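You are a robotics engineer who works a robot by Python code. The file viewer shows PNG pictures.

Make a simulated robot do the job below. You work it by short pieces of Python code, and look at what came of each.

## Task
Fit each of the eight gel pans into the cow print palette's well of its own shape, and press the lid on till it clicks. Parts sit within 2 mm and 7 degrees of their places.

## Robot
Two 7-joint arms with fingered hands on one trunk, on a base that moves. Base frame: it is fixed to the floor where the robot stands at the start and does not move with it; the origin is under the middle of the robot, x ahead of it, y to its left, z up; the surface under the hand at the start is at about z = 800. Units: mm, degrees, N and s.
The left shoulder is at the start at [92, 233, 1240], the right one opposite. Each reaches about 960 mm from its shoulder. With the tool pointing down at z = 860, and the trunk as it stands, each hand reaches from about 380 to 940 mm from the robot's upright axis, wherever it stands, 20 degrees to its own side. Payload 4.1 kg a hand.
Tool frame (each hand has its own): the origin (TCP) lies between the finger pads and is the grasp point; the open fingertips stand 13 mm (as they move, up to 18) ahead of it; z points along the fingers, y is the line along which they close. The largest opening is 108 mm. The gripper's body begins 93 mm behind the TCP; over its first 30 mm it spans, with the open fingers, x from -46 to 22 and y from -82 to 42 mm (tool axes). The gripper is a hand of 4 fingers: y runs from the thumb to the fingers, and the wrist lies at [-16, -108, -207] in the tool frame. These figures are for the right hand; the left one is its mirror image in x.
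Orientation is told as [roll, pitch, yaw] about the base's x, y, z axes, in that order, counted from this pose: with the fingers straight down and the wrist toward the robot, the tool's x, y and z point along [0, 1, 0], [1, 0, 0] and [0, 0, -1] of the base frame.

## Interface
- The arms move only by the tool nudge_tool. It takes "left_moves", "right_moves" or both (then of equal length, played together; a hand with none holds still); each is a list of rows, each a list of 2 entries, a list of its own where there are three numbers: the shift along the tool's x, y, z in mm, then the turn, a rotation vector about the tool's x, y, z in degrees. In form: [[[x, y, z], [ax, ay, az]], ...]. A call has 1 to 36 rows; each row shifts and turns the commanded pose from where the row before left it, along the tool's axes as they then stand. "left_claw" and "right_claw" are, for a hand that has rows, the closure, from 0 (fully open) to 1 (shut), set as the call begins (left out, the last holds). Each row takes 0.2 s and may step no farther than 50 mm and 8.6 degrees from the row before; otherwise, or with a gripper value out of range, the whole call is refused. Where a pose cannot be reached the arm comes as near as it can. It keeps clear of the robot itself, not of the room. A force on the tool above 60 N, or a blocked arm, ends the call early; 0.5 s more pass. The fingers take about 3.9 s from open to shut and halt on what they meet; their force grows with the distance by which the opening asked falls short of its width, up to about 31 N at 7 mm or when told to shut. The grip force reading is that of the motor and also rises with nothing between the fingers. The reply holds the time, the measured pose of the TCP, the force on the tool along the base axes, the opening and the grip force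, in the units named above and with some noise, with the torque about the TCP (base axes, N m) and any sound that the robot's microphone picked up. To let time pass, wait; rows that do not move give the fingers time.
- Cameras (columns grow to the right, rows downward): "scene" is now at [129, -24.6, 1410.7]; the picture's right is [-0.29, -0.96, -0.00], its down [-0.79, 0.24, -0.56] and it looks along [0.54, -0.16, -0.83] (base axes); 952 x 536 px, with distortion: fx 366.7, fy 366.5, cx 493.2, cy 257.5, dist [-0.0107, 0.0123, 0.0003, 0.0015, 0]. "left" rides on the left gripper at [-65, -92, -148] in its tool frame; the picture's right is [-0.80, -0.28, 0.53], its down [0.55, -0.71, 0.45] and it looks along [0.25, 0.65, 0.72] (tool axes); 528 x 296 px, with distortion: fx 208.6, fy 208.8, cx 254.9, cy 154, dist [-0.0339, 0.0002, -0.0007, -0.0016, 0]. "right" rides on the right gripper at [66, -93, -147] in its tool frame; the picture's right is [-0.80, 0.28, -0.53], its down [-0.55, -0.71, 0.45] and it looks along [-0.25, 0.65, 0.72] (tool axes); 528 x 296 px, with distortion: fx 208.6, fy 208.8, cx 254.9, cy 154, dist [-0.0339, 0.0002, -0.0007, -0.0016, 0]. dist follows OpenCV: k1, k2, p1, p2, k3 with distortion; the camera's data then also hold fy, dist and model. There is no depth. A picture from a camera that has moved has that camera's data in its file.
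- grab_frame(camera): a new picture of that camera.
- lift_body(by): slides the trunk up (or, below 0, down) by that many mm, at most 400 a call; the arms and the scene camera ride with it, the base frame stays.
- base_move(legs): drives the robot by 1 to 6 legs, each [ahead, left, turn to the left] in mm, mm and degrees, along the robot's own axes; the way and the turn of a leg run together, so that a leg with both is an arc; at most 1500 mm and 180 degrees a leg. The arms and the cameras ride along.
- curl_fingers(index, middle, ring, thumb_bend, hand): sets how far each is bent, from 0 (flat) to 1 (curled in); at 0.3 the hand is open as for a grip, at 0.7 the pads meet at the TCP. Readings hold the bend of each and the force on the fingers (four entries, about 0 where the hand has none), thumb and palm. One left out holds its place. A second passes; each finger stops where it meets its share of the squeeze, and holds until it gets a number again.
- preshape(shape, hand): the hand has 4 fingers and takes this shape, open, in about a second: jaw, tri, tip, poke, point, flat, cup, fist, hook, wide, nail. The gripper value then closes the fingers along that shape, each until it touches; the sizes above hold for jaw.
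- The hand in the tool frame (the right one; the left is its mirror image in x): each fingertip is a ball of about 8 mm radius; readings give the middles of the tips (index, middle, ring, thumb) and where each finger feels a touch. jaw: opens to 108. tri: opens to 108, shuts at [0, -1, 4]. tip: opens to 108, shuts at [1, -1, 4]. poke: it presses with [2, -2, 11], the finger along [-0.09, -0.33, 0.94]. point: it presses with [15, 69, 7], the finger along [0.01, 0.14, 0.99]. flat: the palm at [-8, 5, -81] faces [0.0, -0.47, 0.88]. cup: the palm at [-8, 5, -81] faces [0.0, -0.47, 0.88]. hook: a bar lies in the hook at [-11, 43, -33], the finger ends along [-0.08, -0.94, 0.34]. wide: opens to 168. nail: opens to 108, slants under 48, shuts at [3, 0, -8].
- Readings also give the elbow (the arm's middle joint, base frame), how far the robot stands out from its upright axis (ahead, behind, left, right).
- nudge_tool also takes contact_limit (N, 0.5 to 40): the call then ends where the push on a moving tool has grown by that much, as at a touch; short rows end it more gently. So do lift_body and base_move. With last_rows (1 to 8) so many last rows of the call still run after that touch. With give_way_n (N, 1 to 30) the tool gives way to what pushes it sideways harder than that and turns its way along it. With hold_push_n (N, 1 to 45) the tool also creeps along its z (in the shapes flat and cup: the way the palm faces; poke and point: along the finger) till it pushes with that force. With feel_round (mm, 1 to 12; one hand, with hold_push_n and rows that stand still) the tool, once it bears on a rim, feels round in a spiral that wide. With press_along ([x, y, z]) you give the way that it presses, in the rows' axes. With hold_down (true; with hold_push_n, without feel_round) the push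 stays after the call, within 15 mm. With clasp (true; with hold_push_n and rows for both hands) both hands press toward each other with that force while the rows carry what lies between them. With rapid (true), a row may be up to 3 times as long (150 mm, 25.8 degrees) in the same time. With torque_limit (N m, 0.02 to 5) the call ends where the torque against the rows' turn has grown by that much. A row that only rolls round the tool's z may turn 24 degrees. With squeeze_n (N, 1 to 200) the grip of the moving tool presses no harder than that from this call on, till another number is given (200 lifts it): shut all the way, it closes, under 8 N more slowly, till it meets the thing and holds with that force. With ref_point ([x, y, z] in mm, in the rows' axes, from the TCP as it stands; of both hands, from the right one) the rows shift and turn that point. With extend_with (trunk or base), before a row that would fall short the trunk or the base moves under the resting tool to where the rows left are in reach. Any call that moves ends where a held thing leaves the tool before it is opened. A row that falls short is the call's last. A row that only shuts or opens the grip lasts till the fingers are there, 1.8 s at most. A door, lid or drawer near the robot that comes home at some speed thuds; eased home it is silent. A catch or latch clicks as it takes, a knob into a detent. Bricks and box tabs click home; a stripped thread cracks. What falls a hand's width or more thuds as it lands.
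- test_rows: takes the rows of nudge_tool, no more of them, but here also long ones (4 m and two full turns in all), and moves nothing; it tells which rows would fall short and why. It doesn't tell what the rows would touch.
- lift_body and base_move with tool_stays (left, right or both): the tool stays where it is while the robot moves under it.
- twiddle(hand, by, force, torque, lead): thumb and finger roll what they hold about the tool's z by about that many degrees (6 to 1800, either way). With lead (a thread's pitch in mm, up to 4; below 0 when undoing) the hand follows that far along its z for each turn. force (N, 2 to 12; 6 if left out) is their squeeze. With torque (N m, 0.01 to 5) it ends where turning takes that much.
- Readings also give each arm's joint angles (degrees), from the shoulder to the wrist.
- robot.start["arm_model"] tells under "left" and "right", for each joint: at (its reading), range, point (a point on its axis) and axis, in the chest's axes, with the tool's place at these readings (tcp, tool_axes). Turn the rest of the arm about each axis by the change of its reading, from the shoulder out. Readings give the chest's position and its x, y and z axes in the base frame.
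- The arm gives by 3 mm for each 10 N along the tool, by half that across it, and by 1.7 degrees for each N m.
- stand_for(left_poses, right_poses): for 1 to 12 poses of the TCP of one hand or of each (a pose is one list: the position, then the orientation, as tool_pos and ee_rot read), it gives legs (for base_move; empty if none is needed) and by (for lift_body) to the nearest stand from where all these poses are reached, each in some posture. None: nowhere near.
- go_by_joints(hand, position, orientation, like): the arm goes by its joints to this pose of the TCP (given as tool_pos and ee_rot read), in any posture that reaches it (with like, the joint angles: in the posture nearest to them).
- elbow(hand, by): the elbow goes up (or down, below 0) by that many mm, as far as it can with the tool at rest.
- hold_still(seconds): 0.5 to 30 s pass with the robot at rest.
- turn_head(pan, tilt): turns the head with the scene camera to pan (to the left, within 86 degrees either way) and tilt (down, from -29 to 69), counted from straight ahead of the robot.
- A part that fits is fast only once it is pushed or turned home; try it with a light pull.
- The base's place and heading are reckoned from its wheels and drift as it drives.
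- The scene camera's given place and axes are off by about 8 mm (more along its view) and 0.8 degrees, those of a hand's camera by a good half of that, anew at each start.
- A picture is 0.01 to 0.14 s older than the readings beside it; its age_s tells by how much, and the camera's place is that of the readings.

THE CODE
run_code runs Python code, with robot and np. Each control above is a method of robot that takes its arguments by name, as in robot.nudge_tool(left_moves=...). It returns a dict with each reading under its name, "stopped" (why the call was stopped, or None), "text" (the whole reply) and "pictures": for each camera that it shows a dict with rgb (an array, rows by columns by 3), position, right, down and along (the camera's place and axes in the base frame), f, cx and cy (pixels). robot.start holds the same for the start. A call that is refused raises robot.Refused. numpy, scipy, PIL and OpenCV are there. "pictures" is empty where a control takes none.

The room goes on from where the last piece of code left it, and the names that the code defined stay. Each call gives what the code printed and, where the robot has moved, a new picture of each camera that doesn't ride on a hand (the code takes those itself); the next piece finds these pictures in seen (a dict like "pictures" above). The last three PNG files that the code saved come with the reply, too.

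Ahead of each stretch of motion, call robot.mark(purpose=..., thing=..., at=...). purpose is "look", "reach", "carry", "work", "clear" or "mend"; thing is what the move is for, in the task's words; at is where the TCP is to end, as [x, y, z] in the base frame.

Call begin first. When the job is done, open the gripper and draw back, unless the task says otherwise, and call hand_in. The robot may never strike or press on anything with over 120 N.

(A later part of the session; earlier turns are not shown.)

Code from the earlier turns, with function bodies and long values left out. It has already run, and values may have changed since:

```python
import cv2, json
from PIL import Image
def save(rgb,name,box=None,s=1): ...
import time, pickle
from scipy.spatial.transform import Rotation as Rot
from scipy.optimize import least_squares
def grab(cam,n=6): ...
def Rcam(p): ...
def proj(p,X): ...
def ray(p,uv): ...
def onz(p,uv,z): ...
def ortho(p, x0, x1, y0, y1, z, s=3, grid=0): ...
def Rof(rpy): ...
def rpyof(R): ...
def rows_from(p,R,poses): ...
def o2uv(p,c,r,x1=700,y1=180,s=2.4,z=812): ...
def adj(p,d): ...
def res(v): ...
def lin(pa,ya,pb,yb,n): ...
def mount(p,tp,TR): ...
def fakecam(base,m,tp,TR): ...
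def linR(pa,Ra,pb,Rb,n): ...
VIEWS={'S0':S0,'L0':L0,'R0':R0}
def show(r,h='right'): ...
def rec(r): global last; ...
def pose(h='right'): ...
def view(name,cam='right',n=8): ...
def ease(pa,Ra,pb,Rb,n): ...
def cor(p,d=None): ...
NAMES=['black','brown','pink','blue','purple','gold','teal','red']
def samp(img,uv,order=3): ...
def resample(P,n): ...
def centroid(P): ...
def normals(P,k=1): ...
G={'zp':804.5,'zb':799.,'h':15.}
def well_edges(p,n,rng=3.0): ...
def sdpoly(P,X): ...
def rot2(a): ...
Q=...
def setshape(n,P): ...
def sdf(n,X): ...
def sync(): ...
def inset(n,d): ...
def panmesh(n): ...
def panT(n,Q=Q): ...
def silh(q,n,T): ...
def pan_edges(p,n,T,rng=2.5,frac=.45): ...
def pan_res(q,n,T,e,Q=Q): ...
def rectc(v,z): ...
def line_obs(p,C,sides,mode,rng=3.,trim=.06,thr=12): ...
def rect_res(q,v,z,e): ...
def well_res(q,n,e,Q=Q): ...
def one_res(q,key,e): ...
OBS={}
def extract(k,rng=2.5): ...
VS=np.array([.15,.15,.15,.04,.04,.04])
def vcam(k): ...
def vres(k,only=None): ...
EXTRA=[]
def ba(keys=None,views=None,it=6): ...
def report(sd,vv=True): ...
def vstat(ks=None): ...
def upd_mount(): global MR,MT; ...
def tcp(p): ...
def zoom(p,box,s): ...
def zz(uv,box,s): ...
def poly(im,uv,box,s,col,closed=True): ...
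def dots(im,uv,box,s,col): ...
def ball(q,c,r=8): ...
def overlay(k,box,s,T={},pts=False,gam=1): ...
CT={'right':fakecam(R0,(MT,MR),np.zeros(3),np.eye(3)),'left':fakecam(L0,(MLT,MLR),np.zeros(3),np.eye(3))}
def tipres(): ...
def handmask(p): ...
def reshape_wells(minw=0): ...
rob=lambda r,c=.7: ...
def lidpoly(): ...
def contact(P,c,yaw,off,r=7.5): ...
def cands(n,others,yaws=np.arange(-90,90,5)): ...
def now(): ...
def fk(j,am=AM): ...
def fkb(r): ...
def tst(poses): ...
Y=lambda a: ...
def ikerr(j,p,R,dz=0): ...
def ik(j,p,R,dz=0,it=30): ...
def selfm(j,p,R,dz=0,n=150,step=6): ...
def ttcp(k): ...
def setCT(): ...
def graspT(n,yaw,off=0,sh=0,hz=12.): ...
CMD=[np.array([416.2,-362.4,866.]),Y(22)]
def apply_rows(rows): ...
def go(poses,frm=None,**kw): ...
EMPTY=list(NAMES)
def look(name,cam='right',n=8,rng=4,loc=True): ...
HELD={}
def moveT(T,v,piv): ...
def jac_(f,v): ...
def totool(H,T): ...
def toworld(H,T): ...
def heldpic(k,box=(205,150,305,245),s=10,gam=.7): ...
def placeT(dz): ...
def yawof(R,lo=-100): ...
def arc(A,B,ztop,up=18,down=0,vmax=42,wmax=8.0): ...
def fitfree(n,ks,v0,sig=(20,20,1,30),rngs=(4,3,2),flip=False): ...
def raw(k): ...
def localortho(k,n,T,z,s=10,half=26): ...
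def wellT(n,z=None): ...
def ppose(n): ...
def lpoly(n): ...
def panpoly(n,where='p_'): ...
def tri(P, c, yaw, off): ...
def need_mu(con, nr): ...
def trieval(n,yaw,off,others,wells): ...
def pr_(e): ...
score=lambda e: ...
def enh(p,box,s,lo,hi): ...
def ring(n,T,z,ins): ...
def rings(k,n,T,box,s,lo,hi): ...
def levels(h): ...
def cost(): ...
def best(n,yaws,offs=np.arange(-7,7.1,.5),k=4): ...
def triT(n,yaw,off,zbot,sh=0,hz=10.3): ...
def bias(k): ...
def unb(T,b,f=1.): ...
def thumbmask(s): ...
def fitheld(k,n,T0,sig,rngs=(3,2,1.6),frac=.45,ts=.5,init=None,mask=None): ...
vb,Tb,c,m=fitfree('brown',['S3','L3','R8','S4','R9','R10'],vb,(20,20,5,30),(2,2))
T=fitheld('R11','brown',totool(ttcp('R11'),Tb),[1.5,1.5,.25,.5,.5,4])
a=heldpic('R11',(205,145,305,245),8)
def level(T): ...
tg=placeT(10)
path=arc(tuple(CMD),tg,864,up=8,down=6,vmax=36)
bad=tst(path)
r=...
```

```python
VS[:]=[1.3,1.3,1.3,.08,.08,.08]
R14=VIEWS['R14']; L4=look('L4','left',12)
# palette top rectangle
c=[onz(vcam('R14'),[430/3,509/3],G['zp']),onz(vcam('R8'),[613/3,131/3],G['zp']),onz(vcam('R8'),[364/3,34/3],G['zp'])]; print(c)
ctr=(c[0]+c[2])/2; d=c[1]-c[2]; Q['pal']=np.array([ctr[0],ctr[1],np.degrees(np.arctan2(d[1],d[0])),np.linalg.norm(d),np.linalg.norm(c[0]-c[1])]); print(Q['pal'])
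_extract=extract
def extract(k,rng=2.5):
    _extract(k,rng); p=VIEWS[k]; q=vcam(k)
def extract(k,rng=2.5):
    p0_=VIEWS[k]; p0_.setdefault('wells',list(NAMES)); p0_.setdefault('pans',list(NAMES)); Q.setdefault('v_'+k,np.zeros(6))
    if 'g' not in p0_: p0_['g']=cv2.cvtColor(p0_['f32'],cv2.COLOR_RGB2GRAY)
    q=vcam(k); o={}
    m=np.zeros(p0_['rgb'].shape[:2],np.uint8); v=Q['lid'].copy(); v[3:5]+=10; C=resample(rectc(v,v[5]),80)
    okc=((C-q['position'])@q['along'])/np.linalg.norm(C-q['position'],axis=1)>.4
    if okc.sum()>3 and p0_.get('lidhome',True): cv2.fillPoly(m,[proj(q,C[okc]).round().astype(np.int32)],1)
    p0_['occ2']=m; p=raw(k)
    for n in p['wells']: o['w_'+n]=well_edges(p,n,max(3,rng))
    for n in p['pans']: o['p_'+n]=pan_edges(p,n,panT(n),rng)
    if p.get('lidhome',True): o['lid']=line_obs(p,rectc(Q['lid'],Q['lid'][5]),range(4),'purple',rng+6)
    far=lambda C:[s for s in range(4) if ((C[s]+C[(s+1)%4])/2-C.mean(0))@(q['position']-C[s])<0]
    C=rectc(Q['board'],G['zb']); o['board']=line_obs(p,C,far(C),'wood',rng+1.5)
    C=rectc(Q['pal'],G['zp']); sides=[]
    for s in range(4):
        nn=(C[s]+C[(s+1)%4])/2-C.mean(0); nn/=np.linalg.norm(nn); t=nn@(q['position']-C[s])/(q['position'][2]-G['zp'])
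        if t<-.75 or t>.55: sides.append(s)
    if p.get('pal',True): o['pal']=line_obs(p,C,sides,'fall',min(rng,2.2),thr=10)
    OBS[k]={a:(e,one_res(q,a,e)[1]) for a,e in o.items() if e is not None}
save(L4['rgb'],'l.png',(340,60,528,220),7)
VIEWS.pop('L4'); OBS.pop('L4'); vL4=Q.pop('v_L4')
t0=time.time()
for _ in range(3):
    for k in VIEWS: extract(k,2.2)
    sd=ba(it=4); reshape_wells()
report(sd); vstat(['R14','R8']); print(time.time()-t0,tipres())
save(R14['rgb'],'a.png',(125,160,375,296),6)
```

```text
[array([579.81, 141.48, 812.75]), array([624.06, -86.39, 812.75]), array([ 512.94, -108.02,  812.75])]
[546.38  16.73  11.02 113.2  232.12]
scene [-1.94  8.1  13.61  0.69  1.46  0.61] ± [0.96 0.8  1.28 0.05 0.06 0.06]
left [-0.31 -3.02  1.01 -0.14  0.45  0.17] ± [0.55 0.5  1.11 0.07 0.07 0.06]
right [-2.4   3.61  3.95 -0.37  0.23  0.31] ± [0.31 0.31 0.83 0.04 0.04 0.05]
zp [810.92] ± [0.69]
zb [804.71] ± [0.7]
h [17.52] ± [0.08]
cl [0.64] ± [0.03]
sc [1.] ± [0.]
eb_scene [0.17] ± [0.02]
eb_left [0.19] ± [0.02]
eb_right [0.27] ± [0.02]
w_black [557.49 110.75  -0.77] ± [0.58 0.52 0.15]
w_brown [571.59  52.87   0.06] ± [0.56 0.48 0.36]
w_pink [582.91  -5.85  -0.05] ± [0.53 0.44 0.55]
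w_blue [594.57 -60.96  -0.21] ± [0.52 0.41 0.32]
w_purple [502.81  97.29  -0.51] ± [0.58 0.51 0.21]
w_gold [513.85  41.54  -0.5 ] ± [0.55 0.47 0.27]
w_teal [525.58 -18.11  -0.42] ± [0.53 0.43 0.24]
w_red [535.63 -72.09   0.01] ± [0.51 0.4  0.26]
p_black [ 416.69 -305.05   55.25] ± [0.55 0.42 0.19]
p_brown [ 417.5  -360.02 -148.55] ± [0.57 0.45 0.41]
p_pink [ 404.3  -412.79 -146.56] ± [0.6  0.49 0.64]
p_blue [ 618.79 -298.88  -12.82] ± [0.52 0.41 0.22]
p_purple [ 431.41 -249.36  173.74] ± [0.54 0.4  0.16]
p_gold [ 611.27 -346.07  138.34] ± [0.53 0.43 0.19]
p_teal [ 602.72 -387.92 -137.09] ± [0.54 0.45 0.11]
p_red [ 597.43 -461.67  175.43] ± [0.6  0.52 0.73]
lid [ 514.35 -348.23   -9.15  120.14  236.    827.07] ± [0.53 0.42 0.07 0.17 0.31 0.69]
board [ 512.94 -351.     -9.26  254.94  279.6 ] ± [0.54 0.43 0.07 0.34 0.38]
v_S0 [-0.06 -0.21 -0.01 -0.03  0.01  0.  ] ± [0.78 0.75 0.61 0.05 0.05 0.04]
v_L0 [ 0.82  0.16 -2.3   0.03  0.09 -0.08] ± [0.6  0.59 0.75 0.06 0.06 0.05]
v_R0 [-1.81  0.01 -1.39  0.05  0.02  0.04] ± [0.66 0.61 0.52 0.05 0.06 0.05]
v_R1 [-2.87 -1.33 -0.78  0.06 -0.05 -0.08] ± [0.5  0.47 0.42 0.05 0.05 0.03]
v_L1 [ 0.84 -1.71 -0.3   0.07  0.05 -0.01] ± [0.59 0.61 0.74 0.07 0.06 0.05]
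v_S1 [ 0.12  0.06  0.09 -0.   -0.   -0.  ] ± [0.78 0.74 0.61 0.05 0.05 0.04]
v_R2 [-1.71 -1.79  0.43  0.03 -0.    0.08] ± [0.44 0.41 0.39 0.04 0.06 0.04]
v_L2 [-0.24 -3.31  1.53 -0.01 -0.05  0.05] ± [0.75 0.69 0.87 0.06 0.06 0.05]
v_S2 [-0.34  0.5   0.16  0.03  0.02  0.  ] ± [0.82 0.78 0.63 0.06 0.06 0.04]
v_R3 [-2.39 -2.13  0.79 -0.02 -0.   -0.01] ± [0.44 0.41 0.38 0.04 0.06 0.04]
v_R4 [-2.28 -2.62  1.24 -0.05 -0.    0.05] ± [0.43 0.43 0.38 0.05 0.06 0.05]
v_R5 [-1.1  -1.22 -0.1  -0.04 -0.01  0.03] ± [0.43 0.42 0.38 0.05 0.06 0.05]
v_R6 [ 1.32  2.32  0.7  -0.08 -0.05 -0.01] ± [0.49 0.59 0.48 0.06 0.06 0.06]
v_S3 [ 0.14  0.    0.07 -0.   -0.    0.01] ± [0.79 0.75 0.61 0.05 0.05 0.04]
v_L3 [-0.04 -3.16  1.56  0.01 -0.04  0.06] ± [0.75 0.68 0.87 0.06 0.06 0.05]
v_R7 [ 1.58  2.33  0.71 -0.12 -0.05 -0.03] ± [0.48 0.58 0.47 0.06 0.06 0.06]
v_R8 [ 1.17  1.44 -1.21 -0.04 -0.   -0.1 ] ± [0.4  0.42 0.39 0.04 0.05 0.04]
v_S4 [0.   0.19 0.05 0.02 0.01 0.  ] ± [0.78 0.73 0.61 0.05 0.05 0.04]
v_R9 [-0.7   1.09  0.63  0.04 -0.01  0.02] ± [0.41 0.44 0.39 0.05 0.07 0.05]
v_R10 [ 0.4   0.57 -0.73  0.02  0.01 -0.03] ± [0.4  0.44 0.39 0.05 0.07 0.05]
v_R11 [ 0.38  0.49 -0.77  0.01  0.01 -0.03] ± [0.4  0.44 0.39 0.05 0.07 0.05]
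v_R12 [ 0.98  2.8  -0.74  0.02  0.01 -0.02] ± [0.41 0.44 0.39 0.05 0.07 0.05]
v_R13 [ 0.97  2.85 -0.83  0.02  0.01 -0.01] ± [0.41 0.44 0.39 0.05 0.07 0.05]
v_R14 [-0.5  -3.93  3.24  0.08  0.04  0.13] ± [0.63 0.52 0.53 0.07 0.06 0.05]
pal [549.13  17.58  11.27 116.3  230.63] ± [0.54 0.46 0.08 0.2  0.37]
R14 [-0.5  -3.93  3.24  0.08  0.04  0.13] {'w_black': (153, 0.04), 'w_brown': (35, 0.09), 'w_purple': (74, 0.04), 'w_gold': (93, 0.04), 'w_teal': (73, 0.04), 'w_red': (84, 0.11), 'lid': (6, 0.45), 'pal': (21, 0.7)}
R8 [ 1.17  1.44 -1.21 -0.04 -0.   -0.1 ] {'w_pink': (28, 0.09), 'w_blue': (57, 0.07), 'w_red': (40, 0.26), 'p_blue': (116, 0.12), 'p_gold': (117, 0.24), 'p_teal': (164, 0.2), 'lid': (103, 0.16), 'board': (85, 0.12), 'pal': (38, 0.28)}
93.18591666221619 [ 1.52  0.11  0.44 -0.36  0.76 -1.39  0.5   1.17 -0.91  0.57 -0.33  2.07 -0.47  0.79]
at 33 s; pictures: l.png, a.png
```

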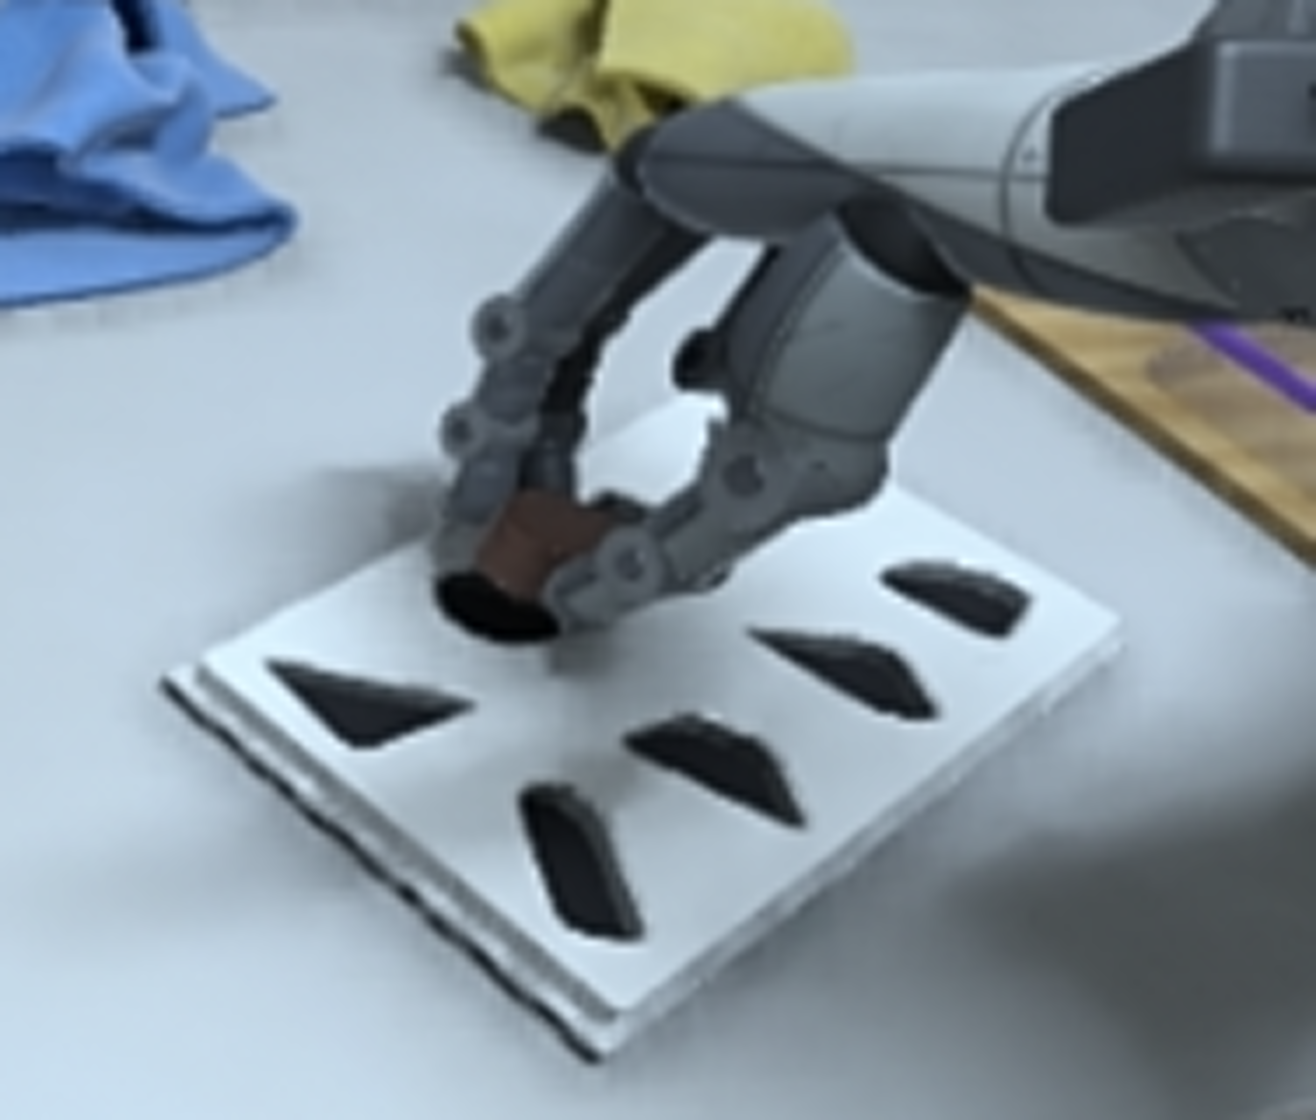

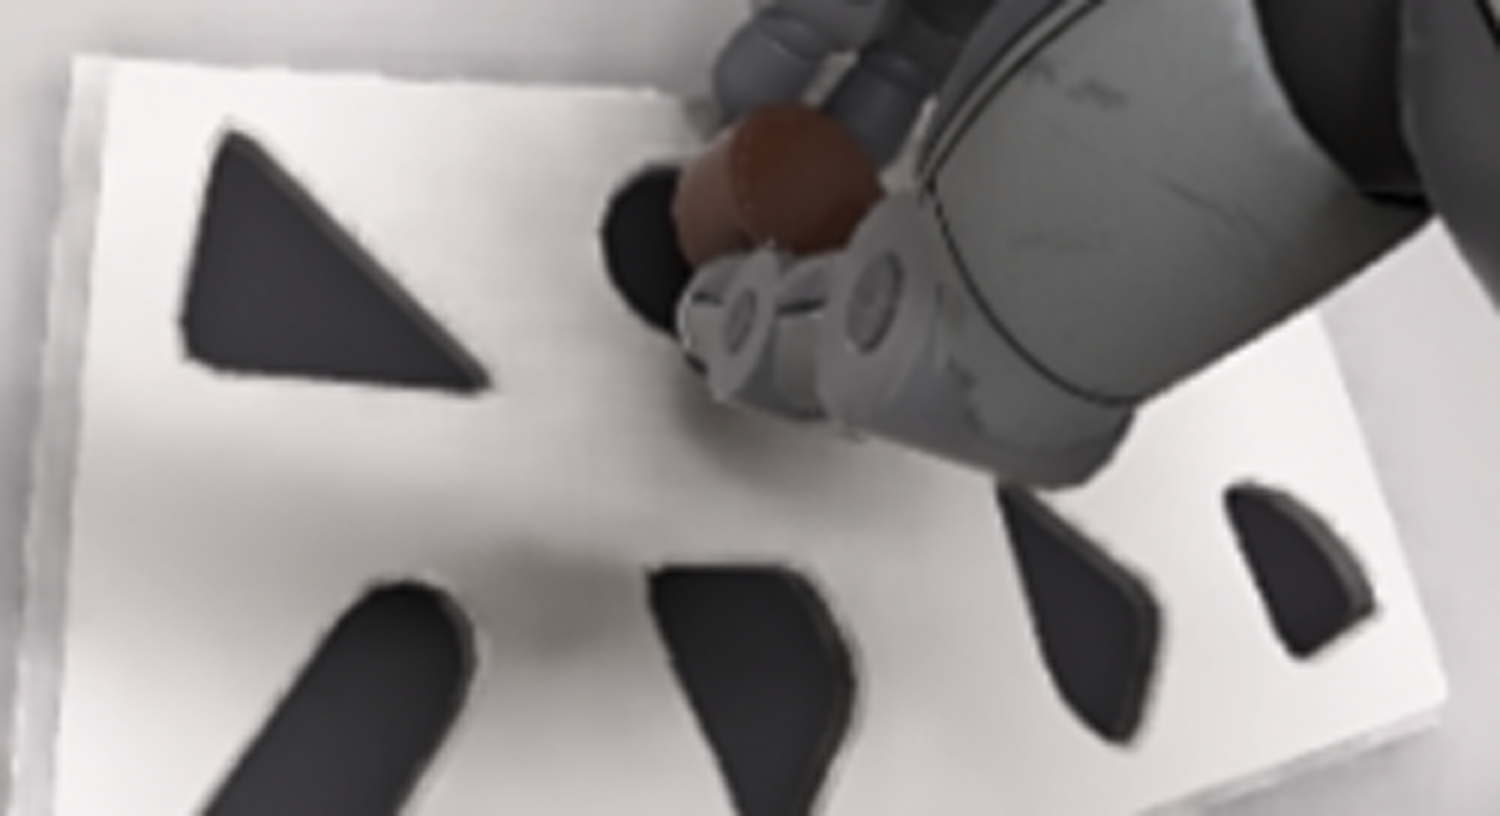

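```python
EXTRA[:]=[tipres,lambda:np.array([(Q['right'][2]-.9)/.25])]
for _ in range(2): sd=ba(it=5)
report(sd,False); print(tipres())
vb,Tb,c,m=fitfree('brown',['S3','L3','R8','S4','R9','R10'],vb,(20,20,5,30),(3,2,2)); print(vb)
T=fitheld('R11','brown',totool(ttcp('R11'),Tb),[1.5,1.5,.25,.5,.5,4],ts=1.); HELD.update(T0=T); print(T[0])
for k in('R12','R13','R14'): HELD['T']=fitheld(k,'brown',HELD['T0'],[.6,.6,.4,1,1.5,2],ts=1.)
def where(k):
    W=toworld(ttcp(k),HELD['T']); w=Q['w_'+HELD['n']]; e=Rot.from_matrix(W[1]).as_euler('xyz',degrees=True)
    print(k,'pan from its well: dx,dy',W[0][:2]-w[:2],'above rim',round(W[0][2]-G['zp'],2),'tilt',e[:2],'yaw',round(e[2]-w[2],2))
where('R14'); print(bias('R14')[0])
VIEWS['L4']=L4; Q['v_L4']=Q['v_L3'].copy(); L4['wells']=['black','purple','gold','teal','red']; L4['pans']=[]; extract('L4'); ba(['v_L4'],['L4'])
Image.fromarray(overlay('L4',(390,115,450,165),18,T={'brown':toworld(ttcp('R14'),HELD['T'])},gam=.7)).save('l.png')
```

```text
scene [-1.88  7.88 10.57  0.68  1.51  0.65] ± [0.97 0.79 0.95 0.05 0.06 0.06]
left [-0.51 -3.16 -1.09 -0.13  0.5   0.2 ] ± [0.56 0.5  0.92 0.07 0.07 0.07]
right [-2.43  3.21  1.11 -0.41  0.26  0.35] ± [0.32 0.31 0.24 0.04 0.04 0.05]
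zp [812.8] ± [0.48]
zb [806.62] ± [0.48]
h [17.54] ± [0.08]
cl [0.64] ± [0.03]
sc [1.] ± [0.]
eb_scene [0.17] ± [0.02]
eb_left [0.2] ± [0.02]
eb_right [0.27] ± [0.02]
w_black [556.56 110.77  -0.75] ± [0.51 0.52 0.15]
w_brown [570.62  52.78  -0.15] ± [0.48 0.48 0.36]
w_pink [581.92  -5.96  -0.11] ± [0.45 0.44 0.55]
w_blue [593.54 -61.17  -0.24] ± [0.42 0.41 0.32]
w_purple [501.83  97.36  -0.63] ± [0.5  0.52 0.21]
w_gold [512.81  41.56  -0.58] ± [0.46 0.47 0.27]
w_teal [524.49 -18.18  -0.5 ] ± [0.43 0.43 0.24]
w_red [534.51 -72.24  -0.13] ± [0.4  0.41 0.26]
p_black [ 415.18 -305.37   55.28] ± [0.38 0.42 0.19]
p_brown [ 415.9  -360.37 -148.76] ± [0.4  0.44 0.41]
p_pink [ 402.66 -413.24 -146.63] ± [0.43 0.48 0.64]
p_blue [ 617.55 -299.42  -12.88] ± [0.4  0.38 0.22]
p_purple [ 429.95 -249.61  173.65] ± [0.37 0.4  0.16]
p_gold [ 609.94 -346.67  138.26] ± [0.41 0.4  0.19]
p_teal [ 601.36 -388.53 -137.16] ± [0.43 0.42 0.11]
p_red [ 595.97 -462.39  175.25] ± [0.49 0.48 0.73]
lid [ 512.91 -348.7    -9.2   120.29  236.29  829.01] ± [0.38 0.4  0.07 0.16 0.3  0.47]
board [ 511.49 -351.48   -9.32  255.25  279.95] ± [0.39 0.41 0.07 0.32 0.36]
pal [548.1   17.51  11.21 116.43 230.9 ] ± [0.45 0.46 0.08 0.2  0.36]
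[ 1.14  0.21  0.18  0.12  0.29 -1.07  0.57  1.49 -0.69  0.79  0.06  2.22 -0.78  0.82]
[ 722.59 -378.62  799.7    89.69]
R11 brown in hand: change [ 0.76 -1.17  0.08  0.05 -0.04  2.24] sd [0.19 0.23 0.24 0.49 0.48 2.72] pts 56 mad 0.29 touch [ 0.95  0.17 -0.09]
[-4.15  0.02 14.27]
R12 brown in hand: change [ 0.05 -0.09  0.19  0.33 -1.84  0.85] sd [0.18 0.26 0.33 0.95 1.15 1.76] pts 56 mad 0.25 touch [-0.72  1.33 -1.13]
R13 brown in hand: change [ 0.08 -0.21  0.02  0.06 -1.45  0.48] sd [0.18 0.26 0.33 0.95 1.13 1.76] pts 58 mad 0.32 touch [-0.49  0.91  0.32]
R14 brown in hand: change [ 0.48 -0.21  0.37  0.04 -0.45 -0.31] sd [0.17 0.25 0.33 0.95 1.16 1.69] pts 52 mad 0.2 touch [ 0.07  1.03 -1.49]
R14 pan from its well: dx,dy [ 1.94 -5.45] above rim 10.68 tilt [ 2.04 -0.95] yaw 1.88
[ 3.35 -5.16  1.24]
at 33 s; pictures: l.png
```

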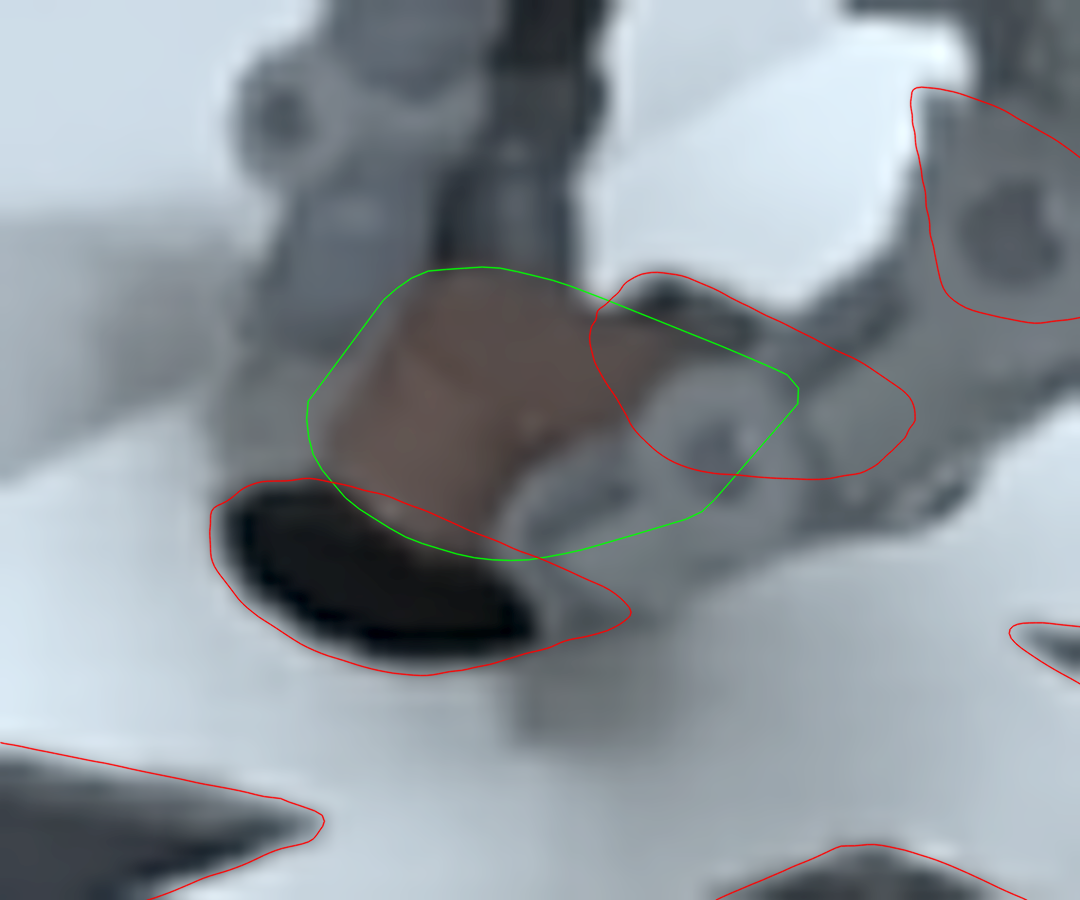

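```python
NV=[15]
def lk():
    k=f'R{NV[0]}'; NV[0]+=1; look(k); return k
def smooth(tg,n): return ease(CMD[0],CMD[1],tg[0],tg[1],n)
def lkh(sig=(.6,.6,.4,1,1.5,2)):
    k=lk(); HELD['T']=fitheld(k,HELD['n'],HELD['T0'],sig,ts=1.); where(k); return k
tg=unb(placeT(1.8),bias('R14'))
r=go(smooth(tg,3),frm=tuple(CMD),contact_limit=3)
k=lkh(); Image.fromarray(np.hstack([heldpic(k,(215,160,285,235),11),enh(VIEWS[k],(215,160,285,235),11,0,200)])).save('b.png')
```

```text
t 34.0 stop None | pos [567.0, 58.1, 828.7] rot [0.6, -0.3, -20.1] F [0.3, -0.1, -0.6] M [0.0, 0.03, -0.01] w 20.2 g 3.8
   ff [1.5, 2.3, 0.0, 0.0, 3.8, 0.0] tips [[10.2, 17.1, 4.5], [-9.3, 18.5, 3.7], [-26.5, -5.4, -67.5], [-0.5, -19.4, 3.1]] j [56.5, 16.3, -79.6, 103.2, 22.0, -104.2, 112.0] el [408.4, -262.1, 1021.6] chest [3.2, 3.7, 1220.1]
    right_touch : [[6.1, 11.7, 5.2], [-6.9, 13.5, 3.3], None, [0.1, -12.3, 3.0]]
    right joints allow a turn about the tool's z of : [60.0, -100.0]
   at [567.03  58.36 828.06] [  0.77  -0.18 -19.97] miss [-1.62 -2.91  0.05] vs cmd [-1.62 -2.91  0.05] [ 0.28 -0.07  0.12]
R15 tcp [571.96  55.86 828.06] [  0.74  -0.29 -19.9 ] vs cmd [ 3.32 -5.42  0.05] [ 0.25 -0.18  0.19] v [ 1.9  -3.15  3.68  0.11  0.05 -0.04] sd [0.16 0.2  0.16]
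R15 brown in hand: change [ 1.46 -0.74  0.46 -0.69  0.71 -2.02] sd [0.18 0.25 0.33 0.94 1.17 1.72] pts 53 mad 0.38 touch [-0.62  2.16 -1.2 ]
R15 pan from its well: dx,dy [0.19 0.98] above rim 0.45 tilt [ 0.86 -1.32] yaw 1.82
at 34 s; pictures: scene, b.png
```

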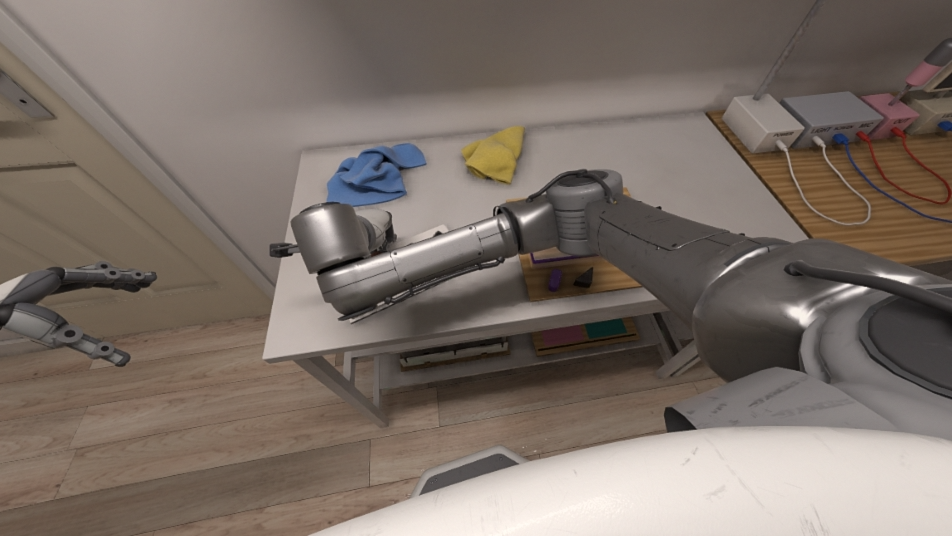

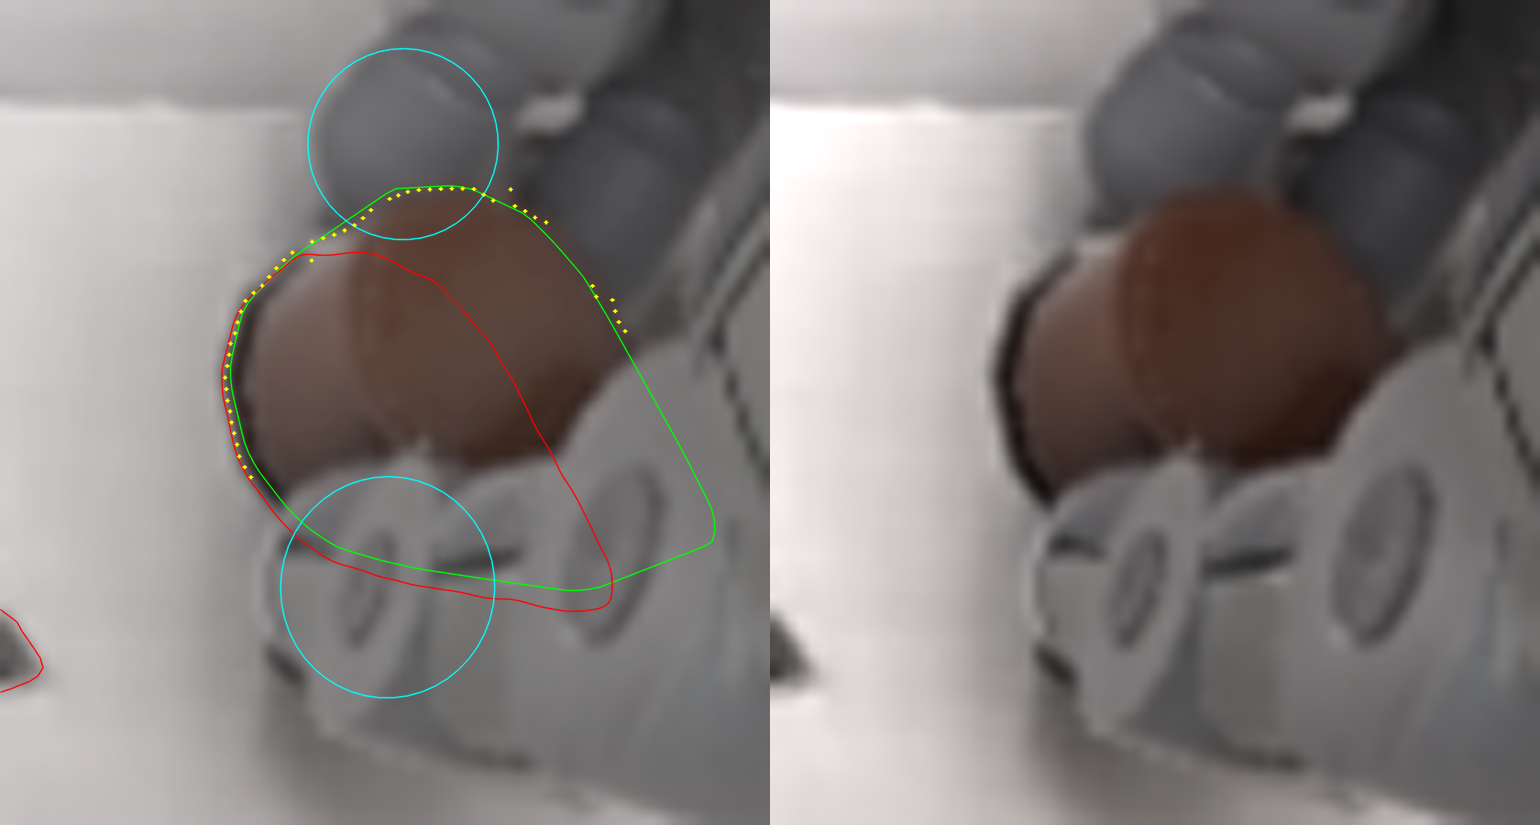

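```python
HELD['T']=fitheld('R14','brown',HELD['T0'],[.6,.6,.4,1,1.5,2],ts=1.); where('R15')
r=go([(CMD[0]+[0,0,z],CMD[1]) for z in(-1,-2,-3,-4,-4.8)],frm=tuple(CMD),contact_limit=2.5)
k=lk(); where(k); Image.fromarray(np.hstack([heldpic(k,(215,160,285,235),11),enh(VIEWS[k],(215,160,285,235),11,0,200)])).save('b.png')
def leftpic(name='l.png',box=(355,105,505,215),s=8): g=grab('left',8); save(g['rgb'],name,box,s); return g
leftpic();
```

```text
R14 brown in hand: change [ 0.48 -0.21  0.37  0.04 -0.45 -0.31] sd [0.17 0.25 0.33 0.95 1.16 1.69] pts 52 mad 0.2 touch [ 0.07  1.03 -1.49]
R15 pan from its well: dx,dy [ 0.03 -0.25] above rim 0.61 tilt [ 0.04 -0.22] yaw 0.12
t 35.5 stop stopped in row 5 (right hand): the force on the tool changed by as much as was asked; the commanded pose now lies on the row's line, as far along as the tool got | pos [565.9, 58.1, 827.8] rot [0.5, -0.2, -19.9] F [-0.1, 0.1, 0.7] M [0.02, -0.02, 0.0] w 20.1 g 4.2
   ff [1.7, 2.7, 0.0, 0.1, 3.8, 0.1] tips [[10.2, 17.1, 4.5], [-9.3, 18.5, 3.7], [-26.5, -5.4, -67.5], [-0.5, -19.4, 3.1]] j [56.3, 16.0, -79.7, 102.9, 21.8, -104.1, 112.1] el [407.4, -258.1, 1022.6] chest [3.3, 3.7, 1220.1]
    right_touch : [[6.0, 12.3, 4.1], [-7.3, 12.6, 3.6], None, [0.2, -11.7, 2.9]]
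    right joints allow a turn about the tool's z of : [60.0, -100.0]
    stopped in row 5 (right hand) : the force on the tool changed by as much as was asked; the commanded pose now lies on the row's line, as far along as the tool got
   at [566.56  58.11 826.99] [  0.66  -0.25 -19.98] miss [-2.09 -3.16  3.78] vs cmd [-2.09 -3.16  3.78] [ 0.17 -0.13  0.11]
R16 tcp [571.52  57.42 825.99] [  0.75  -0.31 -19.86] vs cmd [ 2.87 -3.86  2.79] [ 0.26 -0.2   0.22] v [ 0.27 -3.11  3.58  0.14 -0.08 -0.  ] sd [0.16 0.19 0.16]
R16 pan from its well: dx,dy [-0.4   1.31] above rim -1.46 tilt [ 0.04 -0.25] yaw 0.16
at 35 s; pictures: scene, b.png, l.png
```

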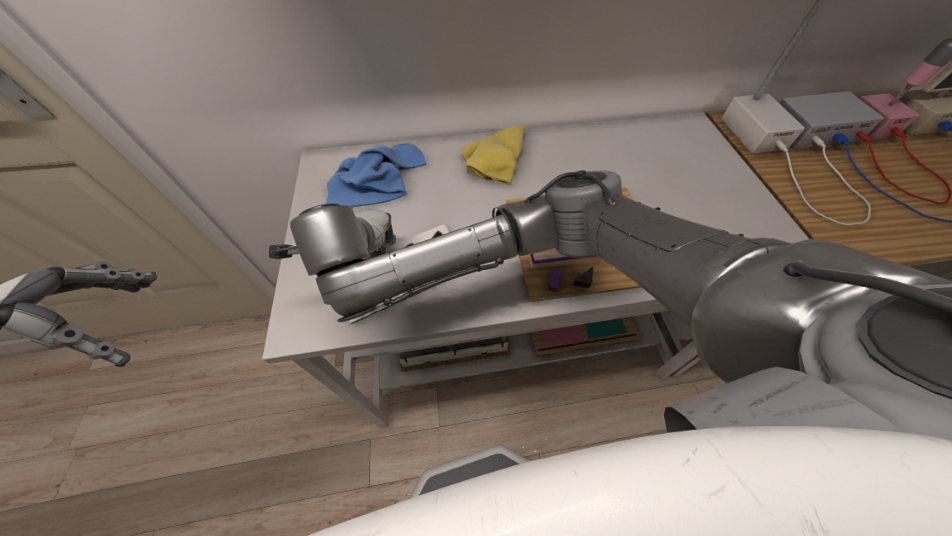

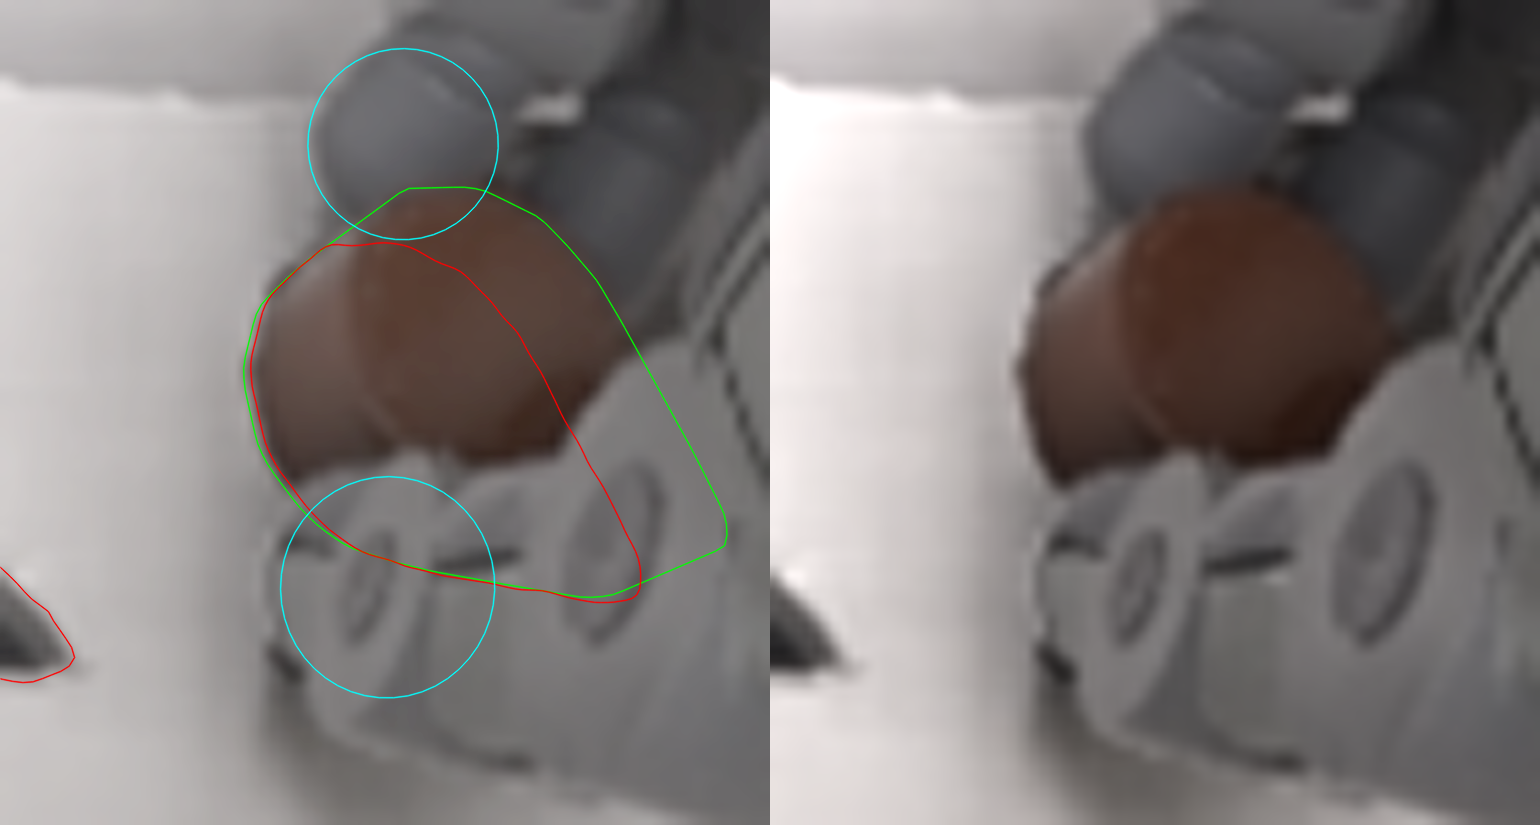

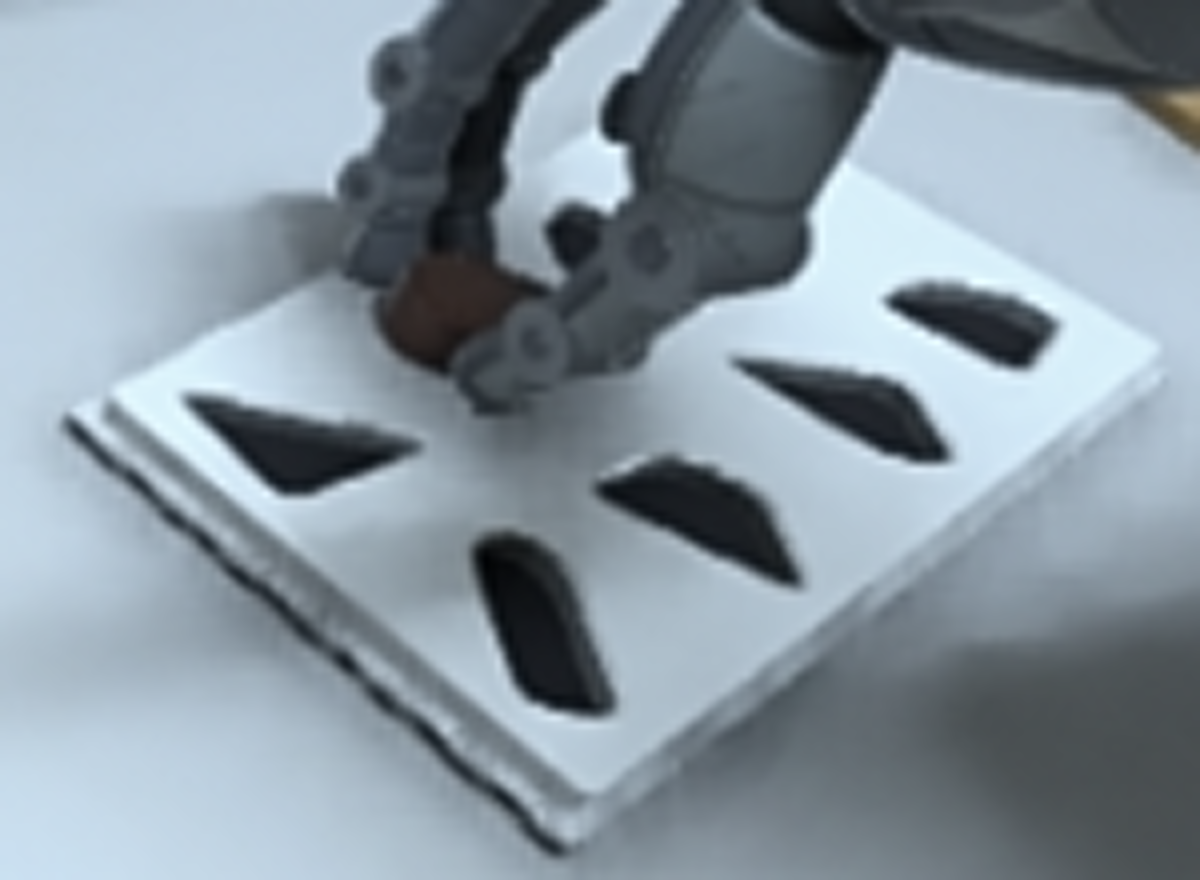

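```python
CMD[0][2]=826.8
robot.mark(purpose='clear',thing='brown gel pan',at=(CMD[0]+[0,0,35]).tolist())
r=go([(CMD[0]+[0,-.8,0],CMD[1])]*3,frm=tuple(CMD),right_claw=.70)
EMPTY.remove('brown'); k=lk(); HELD.clear()
Image.fromarray(np.hstack([overlay(k,(215,160,285,235),11,T={'brown':wellT('brown',G['zp']-6)},gam=.7),enh(VIEWS[k],(215,160,285,235),11,0,200)])).save('b.png')
leftpic();
```

```text
t 37.0 stop None | pos [566.7, 58.2, 825.9] rot [0.5, -0.2, -19.9] F [1.0, -0.1, 0.1] M [0.0, -0.01, -0.01] w 31.4 g 0.1
   ff [0.0, 0.1, 0.1, 0.0, 0.2, 0.0] tips [[9.0, 23.7, 5.1], [-8.9, 24.4, 5.6], [-26.7, -8.0, -59.9], [-1.8, -25.3, 2.5]] j [56.3, 16.1, -79.7, 103.1, 21.8, -104.2, 112.1] el [408.8, -262.2, 1021.4] chest [3.2, 3.8, 1220.1]
    left_mean force : [0.03, 0.52, -0.08]
    right_mean force : [-0.18, -0.27, 0.08]
    right joints allow a turn about the tool's z of : [60.0, -100.0]
   at [565.56  57.66 828.45] [  0.63  -0.14 -19.87] miss [-3.09 -2.82  1.65] vs cmd [-3.09 -2.82  1.65] [ 0.14 -0.03  0.22]
R17 tcp [571.01  56.72 826.03] [  0.73  -0.22 -19.87] vs cmd [ 2.36 -3.76 -0.77] [ 0.24 -0.11  0.22] v [-0.37 -2.98  5.    0.09 -0.03  0.09] sd [0.16 0.2  0.17]
at 37 s; pictures: scene, b.png, l.png
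```

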